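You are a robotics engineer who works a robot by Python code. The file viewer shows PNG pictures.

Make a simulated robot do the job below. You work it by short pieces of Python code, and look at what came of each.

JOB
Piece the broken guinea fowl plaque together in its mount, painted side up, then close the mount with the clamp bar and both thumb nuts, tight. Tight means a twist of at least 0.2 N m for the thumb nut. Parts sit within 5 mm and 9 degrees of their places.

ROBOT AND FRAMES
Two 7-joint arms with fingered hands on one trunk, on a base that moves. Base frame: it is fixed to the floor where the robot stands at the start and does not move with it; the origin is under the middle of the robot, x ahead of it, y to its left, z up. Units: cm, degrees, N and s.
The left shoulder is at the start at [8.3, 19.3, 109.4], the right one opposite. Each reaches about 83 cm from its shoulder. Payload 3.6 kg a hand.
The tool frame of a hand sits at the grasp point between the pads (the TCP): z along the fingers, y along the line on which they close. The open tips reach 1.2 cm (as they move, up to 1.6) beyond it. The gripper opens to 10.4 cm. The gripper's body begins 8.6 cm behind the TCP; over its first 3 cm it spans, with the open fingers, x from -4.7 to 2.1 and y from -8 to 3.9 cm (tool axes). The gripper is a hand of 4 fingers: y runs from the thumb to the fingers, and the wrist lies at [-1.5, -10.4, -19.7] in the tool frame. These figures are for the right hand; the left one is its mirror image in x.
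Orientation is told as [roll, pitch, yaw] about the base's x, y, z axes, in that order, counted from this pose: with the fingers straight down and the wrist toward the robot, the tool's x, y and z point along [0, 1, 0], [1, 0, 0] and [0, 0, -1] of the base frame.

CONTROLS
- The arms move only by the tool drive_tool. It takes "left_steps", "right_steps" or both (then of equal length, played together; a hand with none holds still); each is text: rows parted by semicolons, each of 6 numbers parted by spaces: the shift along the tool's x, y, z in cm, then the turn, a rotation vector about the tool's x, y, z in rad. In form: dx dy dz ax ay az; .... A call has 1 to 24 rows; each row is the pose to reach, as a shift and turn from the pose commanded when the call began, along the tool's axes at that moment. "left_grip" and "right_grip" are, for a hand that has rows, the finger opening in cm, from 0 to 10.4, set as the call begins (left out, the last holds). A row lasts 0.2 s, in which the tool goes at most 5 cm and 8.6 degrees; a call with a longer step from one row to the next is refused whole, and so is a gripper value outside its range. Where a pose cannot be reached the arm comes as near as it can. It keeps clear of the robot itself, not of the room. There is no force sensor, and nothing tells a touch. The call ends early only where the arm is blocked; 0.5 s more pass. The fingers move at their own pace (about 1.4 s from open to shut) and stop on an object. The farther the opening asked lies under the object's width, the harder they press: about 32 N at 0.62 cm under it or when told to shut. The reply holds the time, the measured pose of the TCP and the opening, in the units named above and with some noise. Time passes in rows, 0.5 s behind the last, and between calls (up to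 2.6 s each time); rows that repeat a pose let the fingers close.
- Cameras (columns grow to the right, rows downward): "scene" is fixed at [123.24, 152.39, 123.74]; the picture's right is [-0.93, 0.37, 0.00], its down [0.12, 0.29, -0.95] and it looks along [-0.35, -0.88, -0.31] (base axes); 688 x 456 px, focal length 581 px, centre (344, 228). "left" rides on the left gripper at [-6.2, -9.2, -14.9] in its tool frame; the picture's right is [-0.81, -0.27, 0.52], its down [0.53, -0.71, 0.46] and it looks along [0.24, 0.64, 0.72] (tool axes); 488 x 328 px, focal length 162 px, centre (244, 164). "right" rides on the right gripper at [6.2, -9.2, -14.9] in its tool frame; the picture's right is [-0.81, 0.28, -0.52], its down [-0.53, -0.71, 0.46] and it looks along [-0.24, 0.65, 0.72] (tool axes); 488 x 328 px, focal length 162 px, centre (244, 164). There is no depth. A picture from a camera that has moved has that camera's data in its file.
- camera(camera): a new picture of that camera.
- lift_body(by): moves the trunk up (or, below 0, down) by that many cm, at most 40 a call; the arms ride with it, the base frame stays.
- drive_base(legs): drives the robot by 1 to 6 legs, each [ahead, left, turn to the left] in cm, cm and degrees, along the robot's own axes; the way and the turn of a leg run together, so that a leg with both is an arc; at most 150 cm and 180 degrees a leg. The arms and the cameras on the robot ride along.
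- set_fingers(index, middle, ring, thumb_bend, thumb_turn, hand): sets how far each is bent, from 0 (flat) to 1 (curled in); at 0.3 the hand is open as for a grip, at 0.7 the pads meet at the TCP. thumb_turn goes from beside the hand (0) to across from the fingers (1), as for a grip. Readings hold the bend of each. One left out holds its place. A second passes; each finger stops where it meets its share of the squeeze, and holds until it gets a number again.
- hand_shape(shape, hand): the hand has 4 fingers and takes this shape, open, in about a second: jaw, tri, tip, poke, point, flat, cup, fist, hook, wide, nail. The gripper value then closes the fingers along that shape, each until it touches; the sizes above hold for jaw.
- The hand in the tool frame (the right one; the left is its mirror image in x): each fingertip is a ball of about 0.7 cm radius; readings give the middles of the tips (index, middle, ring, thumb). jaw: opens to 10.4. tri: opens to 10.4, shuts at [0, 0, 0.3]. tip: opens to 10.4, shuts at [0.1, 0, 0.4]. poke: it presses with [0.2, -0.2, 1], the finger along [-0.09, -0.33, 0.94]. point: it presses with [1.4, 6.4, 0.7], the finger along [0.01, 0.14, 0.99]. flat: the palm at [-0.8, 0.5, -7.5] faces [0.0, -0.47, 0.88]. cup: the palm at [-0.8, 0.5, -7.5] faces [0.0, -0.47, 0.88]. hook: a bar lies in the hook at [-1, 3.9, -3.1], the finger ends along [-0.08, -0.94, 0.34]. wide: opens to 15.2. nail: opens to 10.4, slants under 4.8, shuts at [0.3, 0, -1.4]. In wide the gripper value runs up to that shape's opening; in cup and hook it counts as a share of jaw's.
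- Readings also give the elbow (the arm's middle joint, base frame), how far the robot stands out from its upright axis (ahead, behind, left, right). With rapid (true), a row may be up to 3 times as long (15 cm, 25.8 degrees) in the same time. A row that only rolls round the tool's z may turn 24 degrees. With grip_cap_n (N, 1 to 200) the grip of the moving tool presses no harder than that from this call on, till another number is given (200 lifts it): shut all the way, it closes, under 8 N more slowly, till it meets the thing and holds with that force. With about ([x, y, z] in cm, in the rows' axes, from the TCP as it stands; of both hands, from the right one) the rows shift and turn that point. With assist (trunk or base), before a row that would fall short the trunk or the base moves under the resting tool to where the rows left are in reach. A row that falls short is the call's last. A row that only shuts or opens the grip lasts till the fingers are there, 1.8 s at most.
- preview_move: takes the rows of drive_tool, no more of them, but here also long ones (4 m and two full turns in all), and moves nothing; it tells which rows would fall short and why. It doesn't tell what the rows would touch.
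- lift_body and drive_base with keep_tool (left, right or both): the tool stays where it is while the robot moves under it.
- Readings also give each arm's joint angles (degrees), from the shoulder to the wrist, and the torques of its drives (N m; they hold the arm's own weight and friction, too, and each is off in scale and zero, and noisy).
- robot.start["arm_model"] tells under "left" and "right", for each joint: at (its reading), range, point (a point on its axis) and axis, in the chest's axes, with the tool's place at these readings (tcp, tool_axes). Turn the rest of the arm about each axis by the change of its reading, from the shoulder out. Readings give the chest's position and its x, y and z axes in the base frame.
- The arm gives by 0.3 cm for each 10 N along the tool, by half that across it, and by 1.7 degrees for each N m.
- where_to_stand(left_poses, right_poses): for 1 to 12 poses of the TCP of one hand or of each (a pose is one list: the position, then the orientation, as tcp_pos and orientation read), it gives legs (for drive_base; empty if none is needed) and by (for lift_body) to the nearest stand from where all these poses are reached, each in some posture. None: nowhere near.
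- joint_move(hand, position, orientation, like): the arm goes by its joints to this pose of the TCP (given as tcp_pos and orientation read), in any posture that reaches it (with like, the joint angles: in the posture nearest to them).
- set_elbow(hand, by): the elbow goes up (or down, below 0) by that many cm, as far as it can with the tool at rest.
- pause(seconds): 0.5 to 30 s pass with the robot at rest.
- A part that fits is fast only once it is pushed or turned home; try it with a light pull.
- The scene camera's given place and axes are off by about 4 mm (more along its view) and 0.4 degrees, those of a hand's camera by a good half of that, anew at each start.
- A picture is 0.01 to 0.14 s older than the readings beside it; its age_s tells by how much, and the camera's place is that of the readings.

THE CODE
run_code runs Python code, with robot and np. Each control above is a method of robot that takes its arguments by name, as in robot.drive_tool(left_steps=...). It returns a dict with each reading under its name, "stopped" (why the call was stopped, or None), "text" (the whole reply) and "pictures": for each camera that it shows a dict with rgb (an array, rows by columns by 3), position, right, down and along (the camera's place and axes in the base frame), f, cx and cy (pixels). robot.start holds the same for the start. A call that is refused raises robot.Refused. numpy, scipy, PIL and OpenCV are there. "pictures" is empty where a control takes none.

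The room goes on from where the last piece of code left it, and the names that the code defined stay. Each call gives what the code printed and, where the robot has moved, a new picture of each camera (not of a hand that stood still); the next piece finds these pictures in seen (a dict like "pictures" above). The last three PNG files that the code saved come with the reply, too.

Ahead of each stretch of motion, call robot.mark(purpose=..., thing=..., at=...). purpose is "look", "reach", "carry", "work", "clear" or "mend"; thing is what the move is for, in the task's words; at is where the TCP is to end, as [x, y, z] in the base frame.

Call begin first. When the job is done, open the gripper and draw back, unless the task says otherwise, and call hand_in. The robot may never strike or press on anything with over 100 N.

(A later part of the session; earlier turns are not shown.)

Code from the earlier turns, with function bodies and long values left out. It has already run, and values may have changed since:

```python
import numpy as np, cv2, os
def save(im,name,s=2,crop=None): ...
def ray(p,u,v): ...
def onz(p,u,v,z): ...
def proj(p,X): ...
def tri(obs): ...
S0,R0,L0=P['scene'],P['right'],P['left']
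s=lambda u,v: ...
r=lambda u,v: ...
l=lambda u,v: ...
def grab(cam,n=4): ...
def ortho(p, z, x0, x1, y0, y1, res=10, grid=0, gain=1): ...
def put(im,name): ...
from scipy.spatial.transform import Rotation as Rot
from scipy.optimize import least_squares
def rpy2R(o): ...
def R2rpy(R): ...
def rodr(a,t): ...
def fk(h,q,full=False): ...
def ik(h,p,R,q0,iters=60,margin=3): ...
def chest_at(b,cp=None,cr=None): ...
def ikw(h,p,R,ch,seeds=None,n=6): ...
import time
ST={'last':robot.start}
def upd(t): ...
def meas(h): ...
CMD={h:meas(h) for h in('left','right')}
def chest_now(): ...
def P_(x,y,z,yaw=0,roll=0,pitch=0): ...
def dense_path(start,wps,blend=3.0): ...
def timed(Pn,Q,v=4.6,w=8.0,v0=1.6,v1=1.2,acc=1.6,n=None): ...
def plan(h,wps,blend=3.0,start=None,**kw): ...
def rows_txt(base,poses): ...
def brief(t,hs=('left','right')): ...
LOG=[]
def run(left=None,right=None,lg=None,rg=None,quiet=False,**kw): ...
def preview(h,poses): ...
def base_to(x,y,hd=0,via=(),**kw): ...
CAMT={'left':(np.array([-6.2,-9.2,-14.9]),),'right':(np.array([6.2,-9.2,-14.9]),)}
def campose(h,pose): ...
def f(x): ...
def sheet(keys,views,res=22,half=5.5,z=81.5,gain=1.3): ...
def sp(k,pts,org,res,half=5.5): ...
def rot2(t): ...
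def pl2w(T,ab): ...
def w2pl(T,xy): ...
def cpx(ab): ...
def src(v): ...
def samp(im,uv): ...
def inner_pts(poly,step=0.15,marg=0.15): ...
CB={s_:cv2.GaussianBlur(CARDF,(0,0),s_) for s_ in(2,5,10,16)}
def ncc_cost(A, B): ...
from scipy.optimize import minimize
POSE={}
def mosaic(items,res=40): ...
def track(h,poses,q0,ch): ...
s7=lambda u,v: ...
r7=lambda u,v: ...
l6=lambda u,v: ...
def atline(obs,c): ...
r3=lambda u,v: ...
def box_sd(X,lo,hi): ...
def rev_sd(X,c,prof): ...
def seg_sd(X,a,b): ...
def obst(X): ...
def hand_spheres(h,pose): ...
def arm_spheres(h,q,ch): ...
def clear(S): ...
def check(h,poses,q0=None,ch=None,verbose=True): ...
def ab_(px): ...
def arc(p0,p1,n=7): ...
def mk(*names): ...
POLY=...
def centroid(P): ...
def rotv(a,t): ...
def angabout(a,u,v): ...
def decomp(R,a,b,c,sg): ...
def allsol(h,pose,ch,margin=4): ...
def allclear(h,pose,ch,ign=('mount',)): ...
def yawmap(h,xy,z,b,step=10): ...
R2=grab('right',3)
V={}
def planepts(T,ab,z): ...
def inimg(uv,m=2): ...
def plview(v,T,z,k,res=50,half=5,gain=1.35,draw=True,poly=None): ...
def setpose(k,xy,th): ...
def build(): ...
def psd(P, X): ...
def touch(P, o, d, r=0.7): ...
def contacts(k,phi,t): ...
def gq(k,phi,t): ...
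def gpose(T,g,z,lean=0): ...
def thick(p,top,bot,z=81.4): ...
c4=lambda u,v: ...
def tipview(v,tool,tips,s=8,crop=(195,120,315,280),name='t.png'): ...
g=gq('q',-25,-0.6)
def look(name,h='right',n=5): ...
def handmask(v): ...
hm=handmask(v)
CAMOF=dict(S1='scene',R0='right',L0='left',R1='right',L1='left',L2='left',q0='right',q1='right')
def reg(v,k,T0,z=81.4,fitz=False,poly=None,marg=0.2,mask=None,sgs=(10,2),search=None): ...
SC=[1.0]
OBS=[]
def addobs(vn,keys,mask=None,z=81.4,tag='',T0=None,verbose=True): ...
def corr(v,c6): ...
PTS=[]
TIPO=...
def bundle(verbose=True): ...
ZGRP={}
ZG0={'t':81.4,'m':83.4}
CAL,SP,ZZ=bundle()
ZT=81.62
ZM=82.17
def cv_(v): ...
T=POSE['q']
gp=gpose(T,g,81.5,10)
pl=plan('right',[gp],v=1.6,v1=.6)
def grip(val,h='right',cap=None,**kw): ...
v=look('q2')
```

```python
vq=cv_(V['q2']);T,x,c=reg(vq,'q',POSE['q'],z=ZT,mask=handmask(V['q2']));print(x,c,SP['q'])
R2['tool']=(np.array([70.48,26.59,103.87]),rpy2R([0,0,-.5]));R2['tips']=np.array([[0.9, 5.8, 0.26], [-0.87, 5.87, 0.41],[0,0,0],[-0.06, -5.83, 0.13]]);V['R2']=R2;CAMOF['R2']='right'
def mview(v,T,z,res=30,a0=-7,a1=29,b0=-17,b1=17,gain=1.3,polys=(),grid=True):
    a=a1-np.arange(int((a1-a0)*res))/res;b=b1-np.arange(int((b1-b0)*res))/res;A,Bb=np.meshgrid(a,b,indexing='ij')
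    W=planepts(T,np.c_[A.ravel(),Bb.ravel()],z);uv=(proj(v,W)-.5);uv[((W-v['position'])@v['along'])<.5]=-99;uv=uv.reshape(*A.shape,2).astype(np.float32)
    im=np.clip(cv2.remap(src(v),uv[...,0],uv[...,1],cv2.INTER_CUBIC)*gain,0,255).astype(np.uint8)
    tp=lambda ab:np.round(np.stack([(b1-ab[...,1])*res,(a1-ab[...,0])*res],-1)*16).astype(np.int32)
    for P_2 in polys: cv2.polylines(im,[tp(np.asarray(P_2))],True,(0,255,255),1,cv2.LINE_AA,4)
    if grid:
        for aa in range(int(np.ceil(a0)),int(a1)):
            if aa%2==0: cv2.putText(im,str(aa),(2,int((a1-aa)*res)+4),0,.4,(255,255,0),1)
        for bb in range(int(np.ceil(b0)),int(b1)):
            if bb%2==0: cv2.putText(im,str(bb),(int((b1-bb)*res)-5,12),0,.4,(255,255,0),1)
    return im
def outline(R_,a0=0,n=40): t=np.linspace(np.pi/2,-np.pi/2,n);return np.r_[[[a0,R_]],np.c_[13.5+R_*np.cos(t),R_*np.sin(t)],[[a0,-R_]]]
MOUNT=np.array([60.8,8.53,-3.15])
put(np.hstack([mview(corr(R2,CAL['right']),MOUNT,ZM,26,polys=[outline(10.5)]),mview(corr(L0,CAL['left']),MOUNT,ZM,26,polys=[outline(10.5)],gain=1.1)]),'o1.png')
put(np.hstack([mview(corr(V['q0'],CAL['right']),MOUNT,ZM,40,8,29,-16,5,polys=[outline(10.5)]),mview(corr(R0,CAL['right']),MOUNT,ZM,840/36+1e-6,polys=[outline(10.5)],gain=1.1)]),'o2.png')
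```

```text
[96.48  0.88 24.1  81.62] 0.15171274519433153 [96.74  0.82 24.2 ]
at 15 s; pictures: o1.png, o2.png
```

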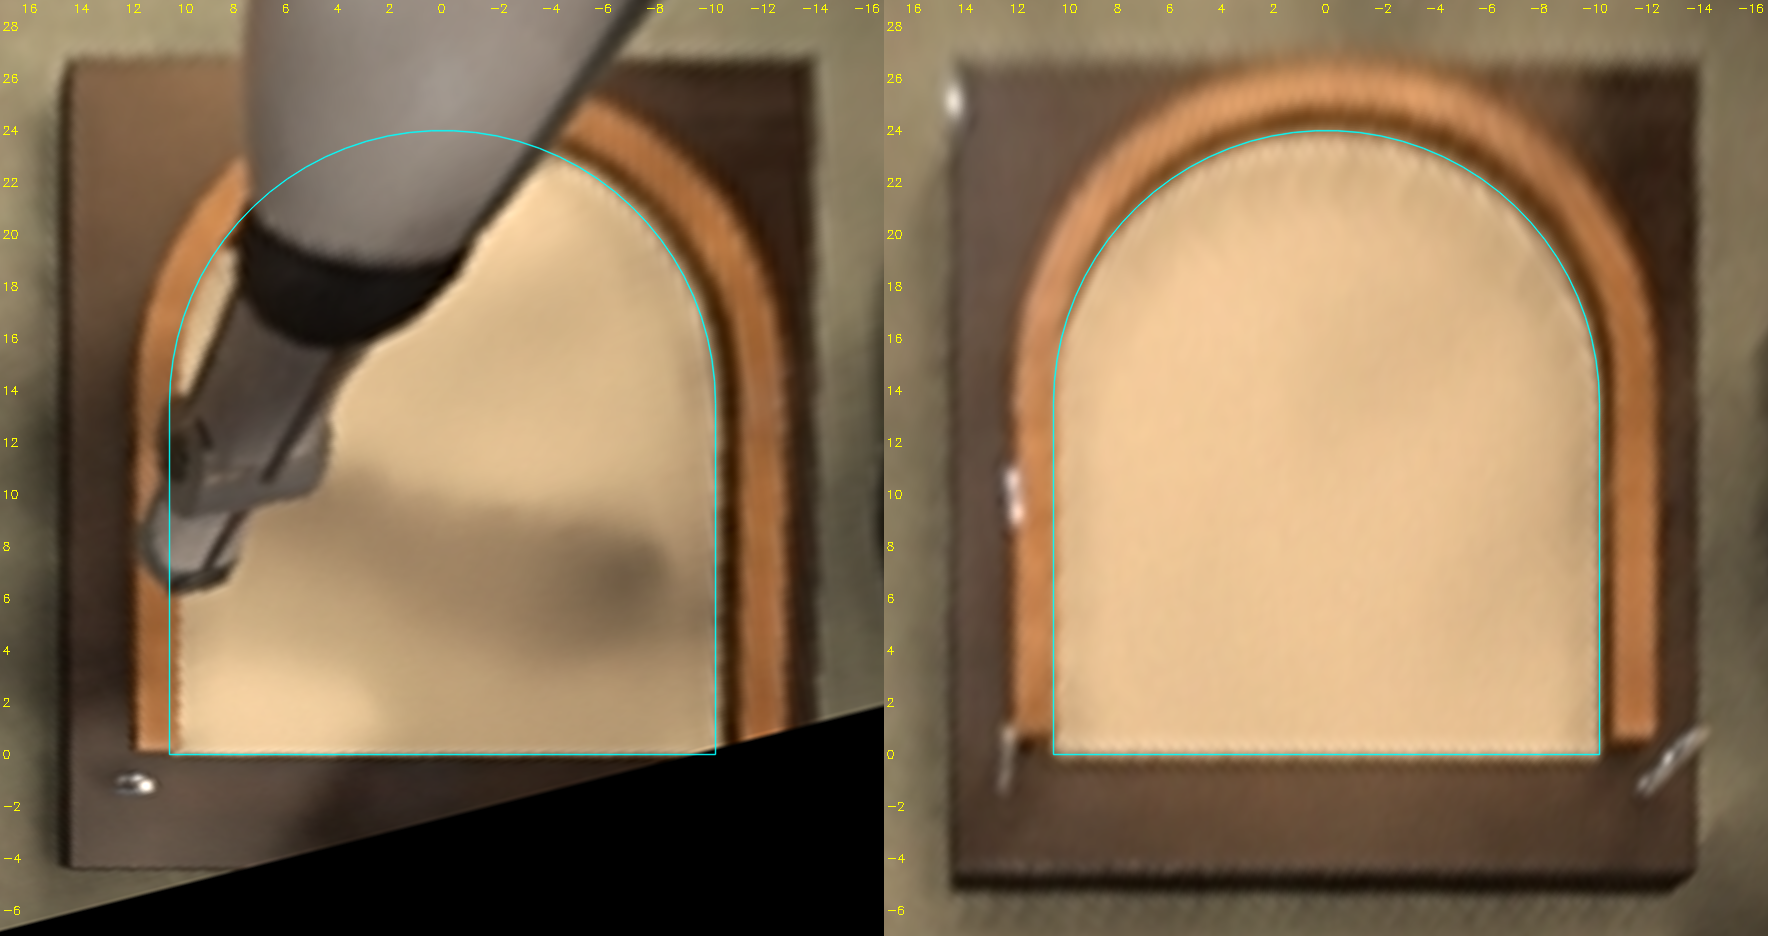

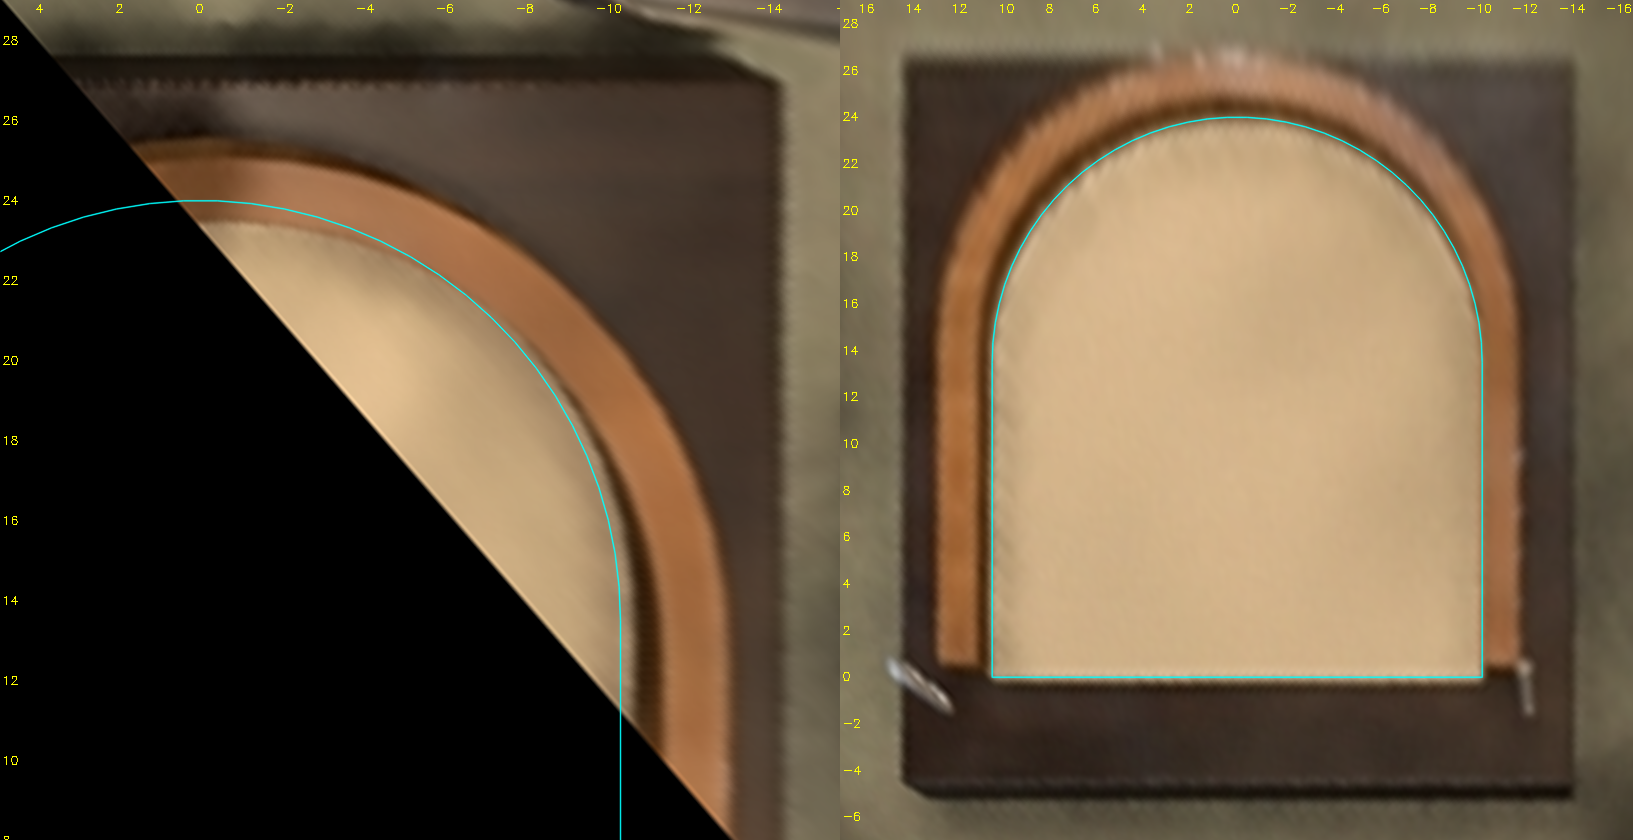

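```python
MP=dict(Ro=12.2,h=0.9,Ri=10.6)
def rimpts(R_,a0=0.6,st=0.4):
    a=np.arange(a0,13.5,st);t=np.linspace(np.pi/2,-np.pi/2,int(np.pi*R_/st))
    return np.r_[np.c_[a,a*0+R_],np.c_[13.5+R_*np.cos(t),R_*np.sin(t)],np.c_[a,a*0-R_][::-1]],np.r_[np.tile([0,1.],(len(a),1)),np.c_[np.cos(t),np.sin(t)],np.tile([0,-1.],(len(a),1))]
def edges(v,T,ab,nr,z,feat,mask=None,rng_=0.45,thr=10):
    im=feat(cv2.GaussianBlur(src(v),(0,0),.6))[...,None].astype(np.float32);s_=np.arange(-rng_-.2,rng_+.2001,.025)
    X=(ab[:,None]+s_[None,:,None]*nr[:,None]).reshape(-1,2);W=planepts(T,X,z);uv=proj(v,W);ok=(inimg(uv,2) if im.shape[1]==488 else np.ones(len(uv),bool))&(((W-v['position'])@v['along'])>1)
    if mask is not None: ok&=samp(mask.astype(np.float32),uv)[:,0]<.1
    F=samp(im,uv-.5).reshape(len(ab),-1);ok=ok.reshape(len(ab),-1).all(1)
    D=F[:,:-8]-F[:,8:];sm=s_[4:-4];i=D.argmax(1);r=np.arange(len(ab));ok&=(D[r,i]>thr)&(i>2)&(i<D.shape[1]-3)
    w=np.maximum(D-0.7*D[r,i][:,None],0)*(np.abs(np.arange(D.shape[1])[None]-i[:,None])<10);se=(w*sm).sum(1)/(w.sum(1)+1e-9)
    return proj(v,planepts(T,ab+se[:,None]*nr,z))[ok]
f_or=lambda im: im[...,0]-0.6*im[...,2]
def rimdist(ab): return np.where(ab[:,0]>13.5,np.hypot(ab[:,0]-13.5,ab[:,1]),np.abs(ab[:,1]))
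def onzs(v,uv,z):
    d=v['along']+np.outer((uv[:,0]-v['cx'])/v['f'],v['right'])+np.outer((uv[:,1]-v['cy'])/v['f'],v['down']);return v['position']+d*((z-v['position'][2])/d[:,2])[:,None]
def fitmount(v,T0=None,mask=None,verbose=True):
    T0=MOUNT if T0 is None else T0;T=T0.copy();z=ZM+MP['h']
    for it in range(2):
        uv=edges(v,T,*rimpts(MP['Ro']),z,f_or,mask,.6 if it==0 else .35)
        if len(uv)<8: return T0,0
        W=onzs(v,uv,z)[:,:2]
        so=least_squares(lambda x:np.r_[(rimdist(w2pl(x,W))-MP['Ro'])/.06,(pl2w(x,[13.5,0])-pl2w(T0,[13.5,0]))/.15,(x[2]-T0[2])/.15],T,loss='cauchy');T=so.x
    if verbose: print('mount',T,'n',len(uv),'res',np.median(np.abs(so.fun[:-3]))*.06)
    return T,len(uv)
MV=[(corr(R2,CAL['right']),handmask(R2)),(corr(L0,CAL['left']),None),(corr(R0,CAL['right']),None),(corr(V['q0'],CAL['right']),handmask(V['q0'])),(corr(V['q1'],CAL['right']),handmask(V['q1'])),(corr(V['q2'],CAL['right']),handmask(V['q2']))]
f_br=lambda im: im.mean(-1)
E1=[edges(v,MOUNT,*rimpts(12.2),ZM+.9,f_or,m,.6) for v,m in MV]
E2=[]
for v,m in MV:
    ab,nr=rimpts(10.6);cp=w2pl(MOUNT,v['position'][:2]);vis=((ab-cp)*nr).sum(1)/(v['position'][2]-ZM)>0.3
    E2.append(edges(v,MOUNT,ab[vis],nr[vis],ZM,f_br,m,.5) if vis.sum()>3 else np.zeros((0,2)))
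def f(x):
    Rr=[]
    for i,(v,m) in enumerate(MV):
        T=x[:3]+np.r_[x[6+2*i:8+2*i],0]
        Rr+=[(rimdist(w2pl(T,onzs(v,E1[i],ZM+x[4])[:,:2]))-x[3])/.08,(rimdist(w2pl(T,onzs(v,E2[i],ZM)[:,:2]))-x[5])/.08]
    return np.concatenate(Rr+[x[6:]/.08])
so=least_squares(f,np.r_[MOUNT,12.2,.9,10.6,np.zeros(12)],loss='cauchy');print(so.x[:6],so.x[6:].reshape(-1,2),[len(e) for e in E1],[len(e) for e in E2],np.median(np.abs(so.fun)))
```

```text
Traceback (most recent call last):
  File "code34", line 27, in <module>
    MV=[(corr(R2,CAL['right']),handmask(R2)),(corr(L0,CAL['left']),None),(corr(R0,CAL['right']),None),(corr(V['q0'],CAL['right']),handmask(V['q0'])),(corr(V['q1'],CAL['right']),handmask(V['q1'])),(corr(V['q2'],CAL['right']),handmask(V['q2']))]
                                                                                                                                  ~~~~~~~~^^^^^^^^^
  File "code28", line 7, in handmask
    for i,tp in enumerate(v['tips']):
                          ~^^^^^^^^
KeyError: 'tips'
at 15 s; pictures: none, as the robot has not moved
```

```python
V['q0']['tips']=np.array([[0.93, 5.19, 0.45], [-0.9, 5.19, 0.4], [-2.48, -0.72, -5.52], [-0.06, -5.29, 0.29]])
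MV=[(corr(R2,CAL['right']),handmask(R2)),(corr(L0,CAL['left']),None),(corr(R0,CAL['right']),None),(corr(V['q0'],CAL['right']),handmask(V['q0'])),(corr(V['q1'],CAL['right']),handmask(V['q1'])),(corr(V['q2'],CAL['right']),handmask(V['q2']))]
f_br=lambda im: im.mean(-1)
E1=[edges(v,MOUNT,*rimpts(12.2),ZM+.9,f_or,m,.6) for v,m in MV]
E2=[]
for v,m in MV:
    ab,nr=rimpts(10.6);cp=w2pl(MOUNT,v['position'][:2]);vis=((ab-cp)*nr).sum(1)/(v['position'][2]-ZM)>0.3
    E2.append(edges(v,MOUNT,ab[vis],nr[vis],ZM,f_br,m,.5) if vis.sum()>3 else np.zeros((0,2)))
def f(x):
    Rr=[]
    for i,(v,m) in enumerate(MV):
        T=x[:3]+np.r_[x[6+2*i:8+2*i],0]
        Rr+=[(rimdist(w2pl(T,onzs(v,E1[i],ZM+x[4])[:,:2]))-x[3])/.08,(rimdist(w2pl(T,onzs(v,E2[i],ZM)[:,:2]))-x[5])/.08]
    return np.concatenate(Rr+[x[6:]/.08])
so=least_squares(f,np.r_[MOUNT,12.2,.9,10.6,np.zeros(12)],loss='cauchy');print(so.x[:6],so.x[6:].reshape(-1,2),[len(e) for e in E1],[len(e) for e in E2],np.median(np.abs(so.fun)))
```

```text
[60.7   8.37 -3.22 12.16  0.8  10.48] [[ 0.12 -0.  ]
 [-0.01  0.15]
 [-0.    0.25]
 [-0.03 -0.14]
 [ 0.04 -0.02]
 [-0.03  0.  ]] [102, 122, 124, 57, 20, 13] [58, 103, 105, 15, 0, 0] 0.4501525803836781
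at 15 s; pictures: none, as the robot has not moved
```

```python
MOUNT=np.array([60.7,8.33,-3.2]);MP.update(Ro=12.16,h=0.8,Ri=10.56)
def F3(T,z): 
    R=np.eye(3);R[:2,:2]=rot2(T[2]);return np.array([T[0],T[1],z]),R
def rel(A,B): return A[1].T@(B[0]-A[0]),A[1].T@B[1]
def comp(A,B): return A[0]+A[1]@B[0],A[1]@B[1]
def inv(A): return -A[1].T@A[0],A[1].T
def up(pose,dz,d=(0,0)): return pose[0]+np.array([d[0],d[1],dz]),pose[1]
def Tshift(T,d): return np.r_[pl2w(T,d),T[2]]
HELD=rel(V['q2']['tool'],F3(reg(vq,'q',POSE['q'],z=ZT,mask=handmask(V['q2']))[0],ZT))
def toolfor(T,z): return comp(F3(T,z),inv(HELD))
TH=1.42
sd=toolfor(Tshift(MOUNT,[-3.0,0]),ZM+TH)
c0=CMD['right']
pl=plan('right',[up(c0,4.6,(-.3,.8)),up(sd,3.0,(3,-1)),up(sd,1.0)],blend=2,v=3.5,v0=1.0);check('right',pl);print(preview('right',pl),sd[0],R2rpy(sd[1]))
robot.mark(purpose='carry',thing='top shard of the plaque (sun and border)',at=sd[0].round(1).tolist())
run(right=pl);print(ST['last']['right_fingertips'])
v=look('q3');vc=cv_(v);hm=handmask(v)
Tm,n=fitmount(vc,mask=hm)
pred=comp(v['tool'],HELD);Tp=np.r_[pred[0][:2],np.degrees(np.arctan2(pred[1][1,0],pred[1][0,0]))];zc=(pred[0]+pred[1]@np.r_[centroid(POLY['q']),0])[2]
T,x,c=reg(vc,'q',Tp,z=zc,mask=hm);print('pred',pl2w(Tp,centroid(POLY['q'])),Tp[2],zc,'seen',x,c, reg(vc,'q',Tp,z=zc,mask=hm,fitz=True)[1:])
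put(mview(vc,Tm,ZM+.8,30,5,29,-15,15,polys=[outline(12.16),outline(10.56)]),'o1.png')
```

```text
check right rows 8 ikerr 0.01 minclear (3.5, 'mount', 7) row 7 end (3.5, 'mount', 7) q [ 106.   57.  -80.  108. -138.   90. -105.] elbow [ 50.  -6. 105.]
every row is in reach
right fingertips at the last pose, as now bent (base frame): [[82.1, 6.7, 84.1], [81.9, 4.9, 84.4], [78.0, 6.3, 90.5], [76.1, 9.0, 84.4]] [79.34  7.25 83.55] [ -9.8  -0.3 -28.3]
right [79.47, 7.4, 84.85] [-9.8, -0.5, -28.1] open 4.61 elbow [50.35, -6.46, 104.95] q [106.0, 56.9, -78.8, 108.4, -137.9, 90.5, -105.2] err [0.13 0.15 0.3 ]
t 16.6 base [23.82, 37.89, -0.6] chest [30.18, 37.72, 110.97] stopped None
[[0.74, 2.6, 0.38], [-0.83, 3.21, 0.38], [-2.5, -0.47, -6.57], [-0.03, -3.38, 0.28]]
mount [60.64  8.32 -3.21] n 93 res 0.01793420799760348
pred [79.34  8.37] -2.9995247093354407 84.88802137556283 seen [79.27  8.33 -4.64 84.89] 0.10403523566945938 (array([79.31,  8.24, -4.61, 84.76]), np.float64(0.10299290627886815))
at 17 s; pictures: scene, right, o1.png
```

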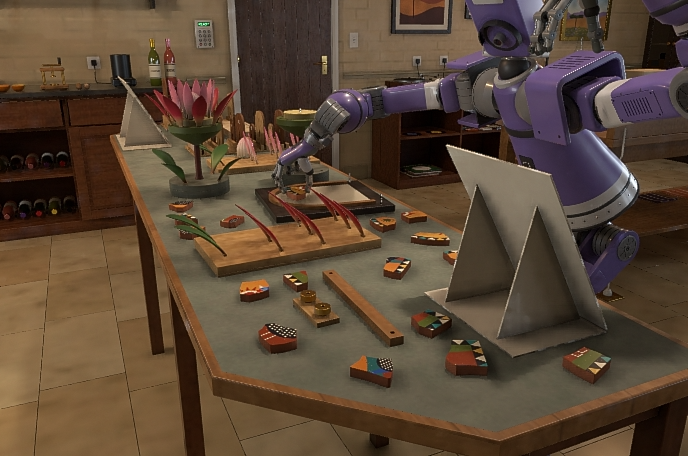

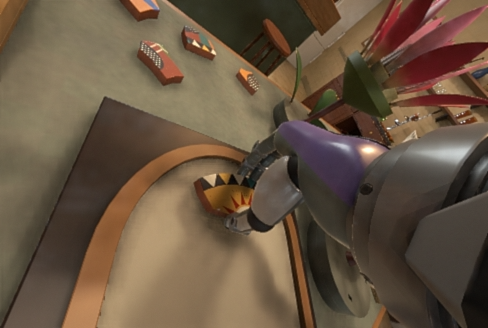

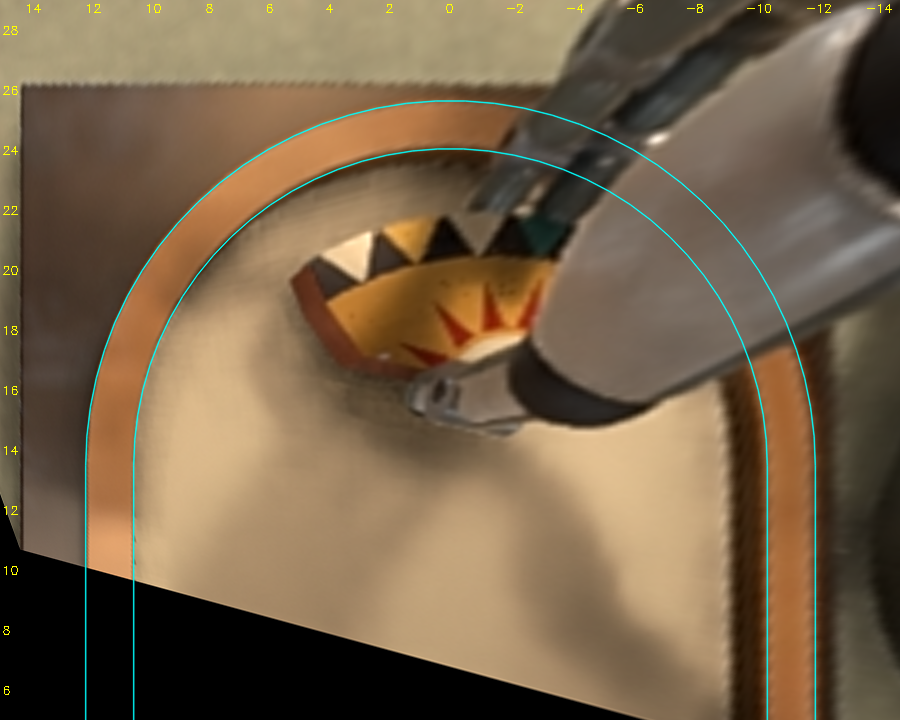

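```python
rr=[]
for t in LOG:
    if 'right' in t['pictures']:
        c=t['pictures']['right'];p=np.array(t['right_tcp_pos']);R=rpy2R(t['right_orientation']);C=np.array([c['right'],c['down'],c['along']]).T
        rr.append((R.T@(c['position']-p),R.T@C));print(t['time'],rr[-1][0],np.degrees(Rot.from_matrix(CAMT['right'][1].T@rr[-1][1]).as_rotvec()),c['position'])
print(v['position'],robot.camera(camera='right')['pictures']['right']['position'],seen['right']['position'])
```

```text
[75.12 19.33 98.38] [75.12 19.33 98.38] [75.12 19.33 98.38]
at 17 s; pictures: none, as the robot has not moved
```

```python
for n in['q0','q1','q2','q3']:
    c=V[n];p,R=c['tool'];C=np.array([c['right'],c['down'],c['along']]).T
    print(n,R.T@(c['position']-p),np.degrees(Rot.from_matrix(CAMT['right'][1].T@R.T@C).as_rotvec()))
print(CAMT['right'][0],LOG[-1].keys())
```

```text
q0 [  6.07  -9.12 -14.97] [-0.    0.18  0.09]
q1 [  6.1   -9.34 -14.91] [-0.16  0.25 -0.08]
q2 [  6.22  -9.31 -14.95] [-0.18  0.24 -0.08]
q3 [  6.03  -9.34 -14.86] [-0.16 -0.01 -0.  ]
[  6.07  -9.19 -15.01] dict_keys(['stopped', 'text', 'time', 'left_tcp_pos', 'left_orientation', 'left_opening', 'left_shape', 'left_bend', 'left_fingertips', 'left_joint angles', 'left_joint torques', 'left_elbow', 'right_tcp_pos', 'right_orientation', 'right_opening', 'right_shape', 'right_bend', 'right_fingertips', 'right_joint angles', 'right_joint torques', 'right_elbow', "right joints allow a turn about the tool's z of", 'trunk travel left (down, up)', 'robot x, y, heading', 'stands out', 'chest position', 'chest axes', 'pictures'])
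at 17 s; pictures: none, as the robot has not moved
```

```python
MOUNT=Tm
def delta_to(Tn,zn,Td,zd,pose):
    D=comp(F3(Td,zd),inv(F3(Tn,zn)));return comp(D,pose)
tg=delta_to(T,84.86,Tshift(MOUNT,[-3.0,0]),ZM+TH,CMD['right']);print(tg[0]-CMD['right'][0])
run(right=plan('right',[tg],v=.7,v1=.4))
grip(6.2)
v=look('q4');vc=cv_(v);hm=handmask(v);Tm,n=fitmount(vc,mask=hm)
def inmount(k,T,Tm): 
    c=centroid(POLY[k]);return np.r_[w2pl(Tm,pl2w(T,c))-c,(T[2]-Tm[2]+180)%360-180]
T,x,c=reg(vc,'q',Tshift(MOUNT,[-3,0]),z=ZM+TH,mask=hm);print(inmount('q',T,Tm),c)
def tipsw(v=None):
    p,R=meas('right') if v is None else v['tool'];return p+np.array(ST['last']['right_fingertips'] if v is None else v['tips'])@R.T
print(w2pl(Tm,tipsw()[:,:2]),tipsw()[:,2]-ZM)
print(ST['last']['text'])
```

```text
[-0.09 -0.12 -1.27]
right [79.32, 7.23, 83.72] [-9.5, -0.4, -27.3] open 4.62 elbow [49.77, -6.48, 104.59] q [104.7, 57.2, -79.3, 108.3, -139.0, 88.5, -105.3] err [0.07 0.09 0.44]
t 17.3 base [23.83, 37.89, -0.6] chest [30.17, 37.73, 110.98] stopped None
right [79.33, 7.17, 83.46] [-9.7, -0.4, -27.1] open 6.38 elbow [49.91, -6.83, 104.33] q [104.5, 57.3, -79.5, 108.2, -139.1, 88.3, -105.4] err [0.08 0.03 0.18]
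t 18.8 base [23.83, 37.89, -0.6] chest [30.18, 37.72, 110.97] stopped None
tips [[0.94, 3.93, 0.42], [-0.9, 3.85, 0.42], [-2.49, -0.62, -5.53], [0.0, -3.96, 0.34]]
mount [60.67  8.22 -2.91] n 93 res 0.013960042581334875
[-2.88 -0.19 -2.  ] 0.08495290161925373
[[22.63 -0.94]
 [21.81 -2.56]
 [17.47 -1.22]
 [15.06  1.47]] [0.75 1.05 7.16 0.93]
time: 18.8
left_tcp_pos: [58.09, 80.11, 122.13]
left_orientation: [0.1, -0.4, -0.1]
left_opening: 10.35
left_shape: jaw
left_bend: [0.3, 0.3, 0.3, 0.3, 0.97]
left_fingertips: [[-0.64, 5.79, 0.3], [1.02, 5.88, 0.42], [2.78, 5.99, 0.03], [0.01, -5.93, 0.24]]
left_joint angles: [11.9, 97.4, 84.8, 100.0, 98.8, -115.2, 19.4]
left_joint torques: [3.2, 9.87, 2.11, -0.16, -0.11, 0.7, -0.21]
left_elbow: [35.15, 87.25, 116.34]
right_tcp_pos: [79.33, 7.17, 83.46]
right_orientation: [-9.7, -0.4, -27.1]
right_opening: 6.38
right_shape: tri
right_bend: [0.44, 0.46, 0.95, 0.46, 1.0]
right_fingertips: [[0.94, 3.93, 0.42], [-0.9, 3.85, 0.42], [-2.49, -0.62, -5.53], [0.0, -3.96, 0.34]]
right_joint angles: [104.5, 57.3, -79.5, 108.2, -139.1, 88.3, -105.4]
right_joint torques: [13.24, 2.51, 7.13, 0.54, -0.71, 0.04, 0.07]
right_elbow: [49.91, -6.83, 104.33]
right joints allow a turn about the tool's z of: [150.0, -50.0]
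trunk travel left (down, up): [-33.1, 20.6]
robot x, y, heading: [23.83, 37.89, -0.6]
stands out: [62.3, 27.8, 55.9, 50.9]
chest position: [30.18, 37.72, 110.97]
chest axes: [[0.8416, -0.0079, -0.5401], [0.0094, 1.0, 0.0], [0.5401, -0.0051, 0.8416]]
at 19 s; pictures: scene, right
```

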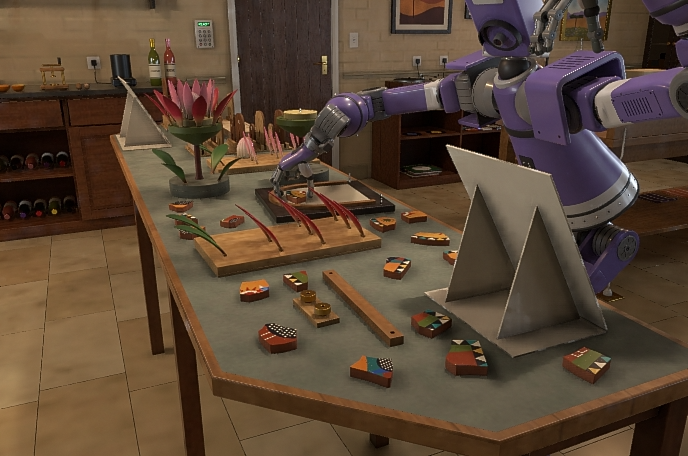

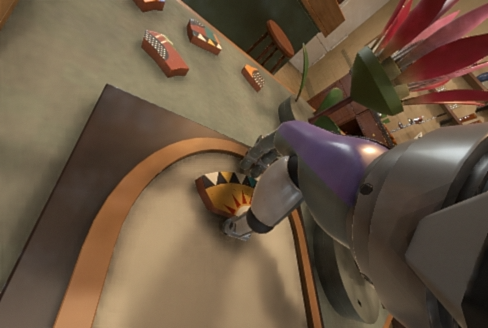

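```python
MOUNT=np.array([60.66,8.28,-3.1])
def ray_contact(P,o,u,r=0.7):
    sx,ang=touch(P,o,-u,r);return o-u*sx,ang
def push_plan(k,off,Tm,u=None,e=0.0,pitch=16,over=0.05,zc=1.0,hop=False,tipi=3,unlean=True,goal=(0,0,0),gap=0.3,via=None,yaw=0):
    # off: present (da,db,dth) of the shard about its centroid; returns waypoints for the tool
    c=centroid(POLY[k]);P0=POLY[k]-c;off=np.array(off,float);goal=np.array(goal,float)
    d=goal[:2]-off[:2];u=d/np.linalg.norm(d) if u is None else np.array(u,float)/np.linalg.norm(u)
    ul=rot2(-off[2])@u;ball,ang=ray_contact(P0,e*np.array([-ul[1],ul[0]]),ul)
    b0=c+off[:2]+rot2(off[2])@ball;b1=c+goal[:2]+rot2(goal[2])@ball+u*over
    pc,Rc=CMD['right'];pm,Rm=meas('right');tl=np.array(ST['last']['right_fingertips'][tipi])
    err=(pm+Rm@tl)-(pc+Rc@tl)
    Rb=Rc
    if unlean:
        yy=Rc[:,1];Rb=rpy2R([0,0,np.degrees(np.arctan2(yy[1],yy[0]))+yaw])
    Rp=Rb@Rot.from_euler('x',(-pitch if tipi==3 else pitch),degrees=True).as_matrix()
    W=lambda ab,z:np.r_[pl2w(Tm,ab),ZM+z]-err
    now=pc+Rc@tl;st=W(b0-u*gap,zc);wp=[]
    if hop: wp+=[(now+[0,0,1.9],Rc),(np.r_[st[:2],now[2]+1.9],Rp)]
    else: wp+=[(np.r_[now[:2],st[2]],Rp)]
    wp+=[(st,Rp)];wq=[]
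    if via is not None: wq+=[(W(c+np.array(x[:2])+rot2(x[2])@ball,zc),Rp) for x in via]
    wq+=[(W(b1,zc),Rp)]
    print('push',k,'ball',b0,'->',b1,'contact angle',round(ang),'thumb now',w2pl(Tm,(now+err)[:2]),'err',err)
    conv=lambda L:[(p-R@tl,R) for p,R in L]
    return conv(wp),conv(wq),u
def tiptrace(poses,tipi=3,Tm=None):
    tl=np.array(ST['last']['right_fingertips'])
    for p,R in poses:
        X=p+tl@R.T;print(np.c_[w2pl(MOUNT if Tm is None else Tm,X[:,:2]),X[:,2]-ZM][[3,0,1]].round(1).tolist())
def push_rows(wp,wq,vp=0.8,tipi=3):
    tl=np.array(ST['last']['right_fingertips'][tipi]);a=lambda x:(x[0]+x[1]@tl,x[1]);b=lambda x:(x[0]-x[1]@tl,x[1])
    r1=plan('right',[a(x) for x in wp],blend=.5,start=a(CMD['right']),v=3.5,w=7.5,v1=.8)
    r2=plan('right',[a(x) for x in wq],blend=.3,start=a(wp[-1]),v=vp,v0=.6,v1=.25,acc=.3)
    return [b(x) for x in r1+r2]
wp,wq,u=push_plan('q',[-2.93,-0.08,-2],MOUNT,e=-0.12)
pl=push_rows(wp,wq);tiptrace(pl);check('right',pl);print(preview('right',pl))
```

```text
push q ball [15.16  0.63] -> [18.15  0.59] contact angle -18 thumb now [15.06  1.46] err [0.09 0.05 0.17]
[[15.0, 1.4, 0.8], [22.6, -0.9, 1.1], [21.8, -2.5, 1.3]]
[[15.0, 1.4, 0.8], [22.5, -0.9, 1.8], [21.7, -2.5, 1.9]]
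[[15.0, 1.4, 0.8], [22.4, -0.8, 2.4], [21.6, -2.5, 2.5]]
[[15.0, 1.4, 0.8], [22.3, -0.8, 2.8], [21.5, -2.5, 2.8]]
[[14.8, 0.6, 0.8], [22.1, -1.6, 2.9], [21.3, -3.3, 2.9]]
[[15.4, 0.6, 0.8], [22.7, -1.6, 2.9], [21.9, -3.3, 2.9]]
[[16.1, 0.6, 0.8], [23.4, -1.6, 2.9], [22.6, -3.3, 2.9]]
[[16.8, 0.6, 0.8], [24.1, -1.7, 2.9], [23.3, -3.3, 2.9]]
[[17.3, 0.5, 0.8], [24.7, -1.7, 2.9], [23.9, -3.3, 2.9]]
[[17.8, 0.5, 0.8], [25.1, -1.7, 2.9], [24.3, -3.3, 2.9]]
[[18.1, 0.5, 0.8], [25.4, -1.7, 2.9], [24.6, -3.3, 2.9]]
check right rows 11 ikerr 0.02 minclear (2.7, 'mount', 7) row 0 end (2.7, 'mount', 8) q [ 100.   63.  -80.  114. -157.   76.  -94.] elbow [ 47.  -8. 104.]
every row is in reach
right fingertips at the last pose, as now bent (base frame): [[86.0, 5.2, 85.3], [85.0, 3.7, 85.2], [78.9, 5.0, 89.7], [78.7, 7.9, 83.1]]
at 19 s; pictures: scene
```

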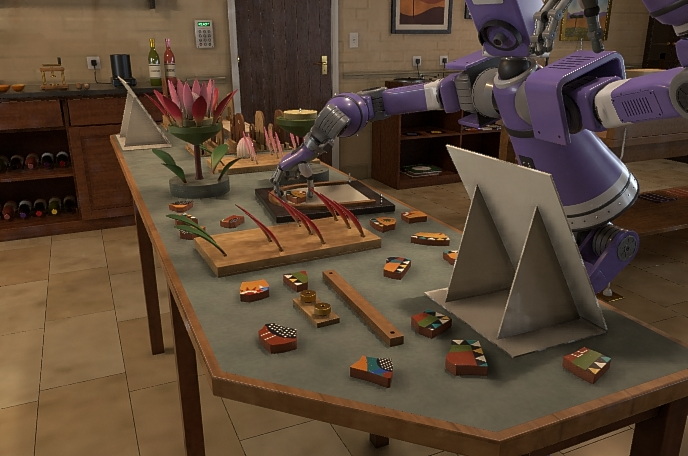

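```python
wp,wq,u=push_plan('q',[-2.93,-0.08,-2],MOUNT,e=-0.12,zc=1.08,pitch=14)
pl=push_rows(wp,wq)
robot.mark(purpose='work',thing='top shard: slide it against the arch',at=pl[-1][0].round(1).tolist())
run(right=pl)
v=look('q5');vc=cv_(v);hm=handmask(v);Tm,n=fitmount(vc,mask=hm)
for z in(83.6,83.8):
    T,x,c=reg(vc,'q',MOUNT,z=z,mask=hm);print(z,inmount('q',T,Tm),c)
print(w2pl(Tm,tipsw()[:,:2]),tipsw()[:,2]-ZM,v['tips'])
put(mview(vc,Tm,83.7,45,12,28,-11,13,polys=[POLY['q'],outline(10.56)],gain=1.6),'o1.png')
```

```text
push q ball [15.16  0.63] -> [18.15  0.59] contact angle -18 thumb now [15.06  1.46] err [0.09 0.05 0.17]
right [82.01, 6.19, 84.61] [0.0, -13.9, -26.9] open 6.26 elbow [46.92, -8.05, 103.81] q [99.7, 63.0, -78.6, 112.9, -153.9, 76.2, -95.6] err [-0.06  0.05  0.25]
t 21.3 base [23.82, 37.89, -0.6] chest [30.18, 37.72, 110.97] stopped None
mount [60.89  8.12 -2.24] n 82 res 0.02375511766589078
83.6 [-0.1  -0.21  3.17] 0.07349115876292167
83.8 [-0.24 -0.07  3.13] 0.07177917501315279
[[24.95 -1.89]
 [24.3  -3.52]
 [18.39 -2.56]
 [17.76  0.47]] [2.96 2.96 7.66 1.16] [[ 0.86  3.77  0.4 ]
 [-0.9   3.85  0.42]
 [-2.49 -0.62 -5.53]
 [ 0.   -3.96  0.34]]
at 21 s; pictures: scene, right, o1.png
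```

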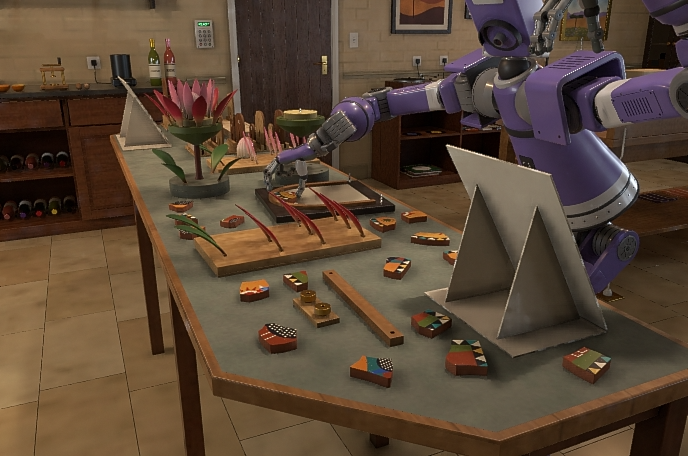

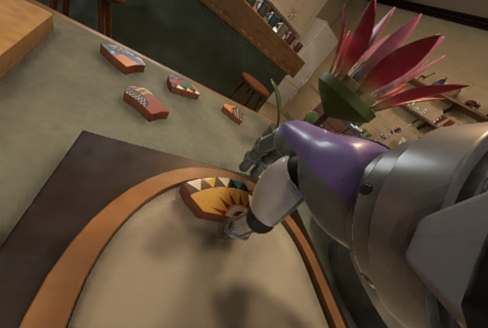

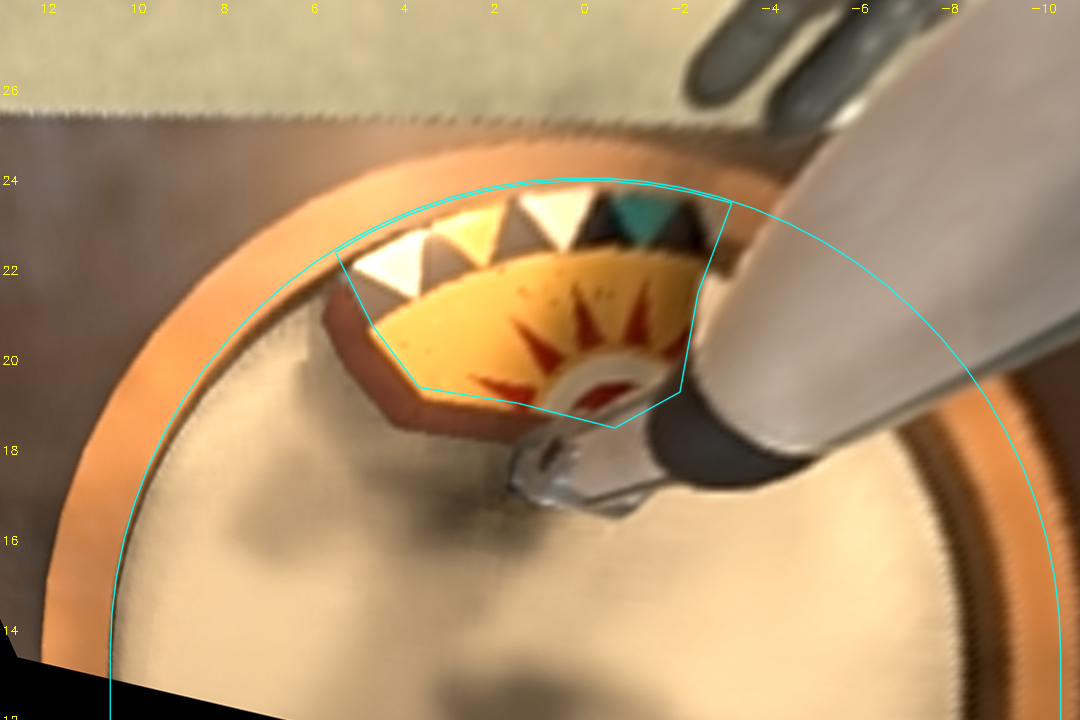

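```python
for n in['q2','q3','q4','q5']: CAMOF[n]='right'
addobs('q2','np',handmask(V['q2']),z=ZT);addobs('q4','mnp',handmask(V['q4']),z=ZT);addobs('q5','mnp',handmask(V['q5']),z=ZT)
addobs('q4','q',handmask(V['q4']),z=83.7,tag='4',T0={'q':Tshift(MOUNT,[-2.9,0])});addobs('q5','q',handmask(V['q5']),z=83.7,tag='5',T0={'q':MOUNT});ZGRP.update(q4='m',q5='m');ZG0['m']=83.7
MP.update(af=26.7,bw=14.25,an=-4.35)
def medges(v,T,mask=None,rng_=0.55,kinds=('ro','fl','ri','af','bl','br','an')):
    out={};cp=w2pl(T,v['position'][:2]);hz=v['position'][2]-ZM
    if 'ro' in kinds:
        ab,nr=rimpts(MP['Ro']);sl=((ab-cp)*nr).sum(1)/hz;ok=(sl>-0.02)|(sl<-0.25)
        out['ro']=edges(v,T,ab[ok],nr[ok],ZM+MP['h'],f_or,mask,rng_)
    ab,nr=rimpts(MP['Ri']);sl=((ab-cp)*nr).sum(1)/hz
    if 'fl' in kinds and (sl>.3).sum()>3: out['fl']=edges(v,T,ab[sl>.3],nr[sl>.3],ZM,f_br,mask,rng_)
    if 'ri' in kinds and (sl<-.03).sum()>3: out['ri']=edges(v,T,ab[sl<-.03],nr[sl<-.03],ZM+MP['h'],lambda im:im[...,2],mask,rng_)
    g_=lambda im:-im[...,1];a=np.arange(-3.5,26,.5);b=np.arange(-13.5,13.6,.5)
    if 'af' in kinds and cp[0]<MP['af']:
        bb=b[np.abs(b)>(7 if (MP['af']-cp[0])/hz>.7 else -1)];out['af']=edges(v,T,np.c_[bb*0+MP['af'],bb],np.tile([1.,0],(len(bb),1)),ZM,g_,mask,rng_)
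    if 'an' in kinds and cp[0]>MP['an']: out['an']=edges(v,T,np.c_[b*0+MP['an'],b],np.tile([-1.,0],(len(b),1)),ZM,g_,mask,rng_)
    if 'bl' in kinds and cp[1]<MP['bw']: out['bl']=edges(v,T,np.c_[a,a*0+MP['bw']],np.tile([0,1.],(len(a),1)),ZM,g_,mask,rng_)
    if 'br' in kinds and cp[1]>-MP['bw'] and (cp[1]+MP['bw'])/hz<1.4: out['br']=edges(v,T,np.c_[a,a*0-MP['bw']],np.tile([0,-1.],(len(a),1)),ZM,g_,mask,rng_)
    return {k:e for k,e in out.items() if len(e)>2}
def eres(v,T,E,mp,zm):
    R={}
    for k,uv in E.items():
        ab=w2pl(T,onzs(v,uv,zm+(mp['h'] if k in('ro','ri') else 0))[:,:2])
        R[k]={'ro':lambda:rimdist(ab)-mp['Ro'],'fl':lambda:rimdist(ab)-mp['Ri']+mp.get('bf',0),'ri':lambda:rimdist(ab)-mp['Ri'],'af':lambda:ab[:,0]-mp['af'],'an':lambda:mp['an']-ab[:,0],'bl':lambda:ab[:,1]-mp['bw'],'br':lambda:-ab[:,1]-mp['bw']}[k]()
    return R
EOBS={}
for n in['R2','L0','R0','q0','q1','q2','q3','q4','q5']:
    vv=corr(V[n],CAL[CAMOF[n]]);EOBS[n]=medges(vv,MOUNT,handmask(V[n]) if 'tips' in V[n] and CAMOF[n]=='right' else None)
    print(n,{k:(len(e),round(float(np.median(e)),2)) for k,e in eres(vv,MOUNT,EOBS[n],MP,ZM).items()})
```

```text
q2 n [108.96  11.26 -70.04  81.41] 0.038 scale 0.985
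q2 p [ 98.59  16.86 153.06  81.14] 0.147 scale 0.966
q4 m [108.81  21.27 -95.9   81.62] 9 scale 1.0
q4 n [109.28  11.14 -70.67  81.22] 0.092 scale 0.975
q4 p [ 98.81  16.66 153.65  81.05] 0.187 scale 0.964
q5 m [110.77  21.48 -95.62  80.76] 0.334 scale 0.946
q5 n [109.23  11.35 -69.41  81.48] 0.109 scale 0.991
q5 p [ 99.25  16.79 153.91  81.08] 0.273 scale 0.966
q4 q [79.38  7.78 -4.81 83.45] 0.086 scale 0.982
q5 q [82.32  7.87  0.98 83.63] 0.072 scale 0.995
R2 {'ro': (89, 0.03), 'fl': (58, -0.12), 'ri': (19, 0.14), 'af': (15, 0.21), 'an': (3, 0.04), 'br': (47, -0.09)}
L0 {'ro': (88, -0.19), 'fl': (103, -0.22), 'ri': (37, 0.18), 'af': (8, -0.05), 'br': (57, -0.19)}
R0 {'ro': (90, 0.31), 'fl': (105, 0.17), 'ri': (35, -0.3), 'af': (13, -0.06), 'bl': (59, 0.34), 'br': (14, -0.03)}
q0 {'ro': (51, 0.07), 'fl': (16, 0.02), 'ri': (20, 0.03), 'br': (36, 0.09)}
q1 {}
q2 {}
q3 {'ro': (93, -0.03), 'fl': (41, -0.16), 'ri': (21, -0.02), 'af': (13, 0.15), 'bl': (27, 0.24)}
q4 {'ro': (92, 0.01), 'fl': (44, -0.08), 'ri': (19, -0.01), 'af': (13, 0.17), 'bl': (25, 0.26)}
q5 {'ro': (81, 0.16), 'fl': (50, -0.09), 'af': (13, 0.36), 'bl': (15, 0.34)}
at 21 s; pictures: none, as the robot has not moved
```

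```python
GRP={n:0 for n in['R0','L0','S1']}  # base stand of each view (default 1)
def bundle2(verbose=True,fitf=True,MT=None):
    cams=['scene','left','right'];vns=sorted({o[0] for o in OBS}|set(EOBS));ks=sorted({o[1] for o in OBS});zs=['t','m'];gs=sorted({GRP.get(n,1) for n in vns}-{1})
    sp0=[]
    for k in ks:
        o=[o for o in OBS if o[1]==k][0];W=np.array([onz(V[o[0]],*u,ZG0[ZGRP.get(k,'t')]) for u in o[3]]);d=W[0]-W[1];sp0+=[*W.mean(0)[:2],np.degrees(np.arctan2(d[1],d[0]))]
    mk_=['Ro','h','Ri','af','bw','an','bf']
    x0=[np.zeros(18),np.zeros(6*len(vns)),sp0,np.r_[MOUNT,ZM,[MP.get(k,0) for k in mk_]],[ZT,ZM+TH],[1.0,1.0],np.zeros(3*len(gs))];ix=np.cumsum([0]+[len(a) for a in x0]);x0=np.concatenate(x0)
    def un(x): return [x[a:b] for a,b in zip(ix[:-1],ix[1:])]
    def f(x,det=False):
        cc,vv,sp_,mm,zz,sc,gg=un(x);cc=cc.reshape(3,6);vv=vv.reshape(-1,6);sp_=sp_.reshape(-1,3);mp=dict(zip(mk_,mm[4:]));gg=gg.reshape(-1,3)
        Vc={};R=[];D=[]
        for i,n in enumerate(vns):
            q=corr(V[n],cc[cams.index(CAMOF[n])]+vv[i])
            if CAMOF[n]=='right': q['f']=q['f']*sc[1]
            if GRP.get(n,1)!=1 and CAMOF[n]!='scene':
                g_=gg[gs.index(GRP[n])];Rz=rodr(np.array([0,0,1.]),np.radians(g_[2]));pv=np.array([60,20,0.])
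                q['position']=Rz@(q['position']-pv)+pv+[g_[0],g_[1],0]
                for a in('right','down','along'): q[a]=Rz@q[a]
            Vc[n]=q
        for vn,k,ab,uv,c in OBS:
            T=sp_[ks.index(k)];e=proj(Vc[vn],np.c_[ab*sc[0]@rot2(T[2]).T+T[:2],np.full(4,zz[zs.index(ZGRP.get(k,'t'))])])-uv;R.append(e.ravel()/(0.3+3*c));D.append((vn,k,e.mean(0)))
        for vn,E in EOBS.items():
            hz=Vc[vn]['position'][2]-82
            for k,e in eres(Vc[vn],mm[:3],E,mp,mm[3]).items(): R.append(e/(hz/160*0.5*max(1,np.sqrt(len(e)/6))));D.append((vn,k,np.array([np.median(e)*10])))
        for vn,X,uv in TIPO: e=proj(Vc[vn],X)-uv;R.append(e/.7);D.append((vn,'tip',e))
        R+= [cc[0]/[.4,.4,.8,.4,.4,.4],cc[1]/[.22,.22,.35,.22,.22,.22],cc[2]/[.22,.22,.35,.22,.22,.22],(sc-1)/[.01,.005 if fitf else 1e-5],(gg/[.2,.2,.15]).ravel(),[(zz[1]-mm[3]-1.4)/.06,mp['bf']/.05,(mp['an']+4.35)/.3]]
        for i,n in enumerate(vns): R.append(vv[i]/(1e-3 if CAMOF[n]=='scene' else np.array([.06,.06,.06,.1,.1,.1])))
        return D if det else np.concatenate(R)
    so=least_squares(f,x0,loss='soft_l1',x_scale='jac',max_nfev=25);cc,vv,sp_,mm,zz,sc,gg=un(so.x);sd=un(np.sqrt(np.diag(np.linalg.inv(so.jac.T@so.jac))))
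    if verbose:
        print('cams',cc.reshape(3,6),'\nsd',sd[0].reshape(3,6)[2]);print('z',zz,sd[4],'scale,f',sc*1000,sd[5]*1000,'cost',so.cost,len(so.fun));print('mount',mm[:4],dict(zip(mk_,mm[4:].round(2).tolist())),sd[3],'stands',gg)
        print([(a,b,e.round(1).tolist()) for a,b,e in f(so.x,True) if np.abs(e).max()>.6]);print({n:vv.reshape(-1,6)[i].round(2).tolist() for i,n in enumerate(vns) if n[0]=='q'})
    return dict(zip(cams,cc.reshape(3,6))),dict(zip(ks,sp_.reshape(-1,3))),zz,mm,dict(zip(mk_,mm[4:])),sc
t0=time.time();BR_=bundle2();print(time.time()-t0)
for k in('q4','q5'): x=BR_[1][k];print(k,w2pl(BR_[3][:3],x[:2])-centroid(POLY['q'])*1,x[2]-BR_[3][2])
```

```text
cams [[-0.03 -0.06  0.15  0.01 -0.02  0.2 ]
 [-0.1   0.03 -0.43  0.02  0.03 -0.14]
 [-0.03 -0.05 -0.5   0.    0.12  0.1 ]] 
sd [0.08 0.07 0.13 0.08 0.1  0.1 ]
z [81.74 83.69] [0.13 0.14] scale,f [ 994.59 1000.11] [4.63 2.75] cost 80.31567253614699 1926
mount [60.62  8.39 -3.11 82.28] {'Ro': 12.15, 'h': 0.94, 'Ri': 10.53, 'af': 26.95, 'bw': 14.46, 'an': -4.45, 'bf': -0.08} [0.09 0.08 0.14 0.13 0.03 0.03 0.03 0.06 0.04 0.09 0.03] stands [-0.05 -0.08 -0.01]
[('q4', 'm', [0.7, 2.7]), ('R0', 'af', [-0.6]), ('q1', 'tip', [0.5, -1.9])]
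{'q0': [-0.02, 0.03, -0.1, -0.04, -0.04, -0.03], 'q1': [0.01, 0.01, -0.02, -0.01, -0.01, 0.04], 'q2': [0.05, -0.05, -0.0, 0.05, 0.03, 0.02], 'q3': [-0.01, -0.05, -0.01, 0.02, 0.04, -0.02], 'q4': [-0.02, -0.04, 0.04, 0.04, 0.01, 0.02], 'q5': [0.02, 0.04, 0.04, -0.08, 0.05, -0.04]}
23.5495285987854
q4 [-2.81 -0.28] -1.8322486858385476
q5 [ 0.04 -0.18] 3.925721617804182
at 21 s; pictures: none, as the robot has not moved
```

```python
OBS=[o for o in OBS if o[4]<1]
CAL=BR_[0];ZT=81.72;ZM=82.28;TH=1.4;MOUNT=BR_[3][:3].copy();MP.update(BR_[4]);SC[0]=0.995
for k,x in BR_[1].items():
    if k in POSE: setpose(k,x[:2],x[2])
def fitmount(v,T0=None,mask=None,verbose=True,kinds=('ro','fl','ri','af','bl','br','an'),sig=(.2,.15)):
    T0=MOUNT if T0 is None else T0;T=T0.copy()
    for it in range(2):
        E=medges(v,T,mask,.6 if it==0 else .35,kinds)
        if not E: return T0,0
        so=least_squares(lambda x:np.concatenate([e/.06/max(1,np.sqrt(len(e)/15)) for e in eres(v,x,E,MP,ZM).values()]+[(pl2w(x,[13.5,0])-pl2w(T0,[13.5,0]))/sig[0],[(x[2]-T0[2])/sig[1]]]),T,loss='soft_l1');T=so.x
    if verbose: print('mount',T,{k:(len(e),round(float(np.median(e)),2)) for k,e in eres(v,T,E,MP,ZM).items()})
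    return T,sum(len(e) for e in E.values())
v=V['q5'];vc=cv_(v);hm=handmask(v);Tm,n=fitmount(vc,mask=hm)
T,x,c=reg(vc,'q',MOUNT,z=ZM+TH,mask=hm);print(inmount('q',T,Tm),c)
put(np.vstack([mview(vc,Tm,ZM+TH,70,16,27,-7,10,polys=[POLY['q'],outline(10.56)],gain=1.6),mview(vc,Tm,ZM,70,17,27,-7,10,polys=[outline(10.56)],gain=1.6)]),'o1.png')
print(w2pl(Tm,tipsw()[:,:2]),tipsw()[:,2]-ZM)
```

```text
mount [60.72  8.42 -3.03] {'ro': (83, -0.01), 'fl': (45, 0.01), 'af': (13, 0.01), 'bl': (15, 0.03)}
[ 0.02 -0.22  4.01] 0.07792190916449582
[[25.16 -1.83]
 [24.52 -3.48]
 [18.6  -2.6 ]
 [17.94  0.42]] [2.85 2.85 7.55 1.05]
at 21 s; pictures: o1.png
```

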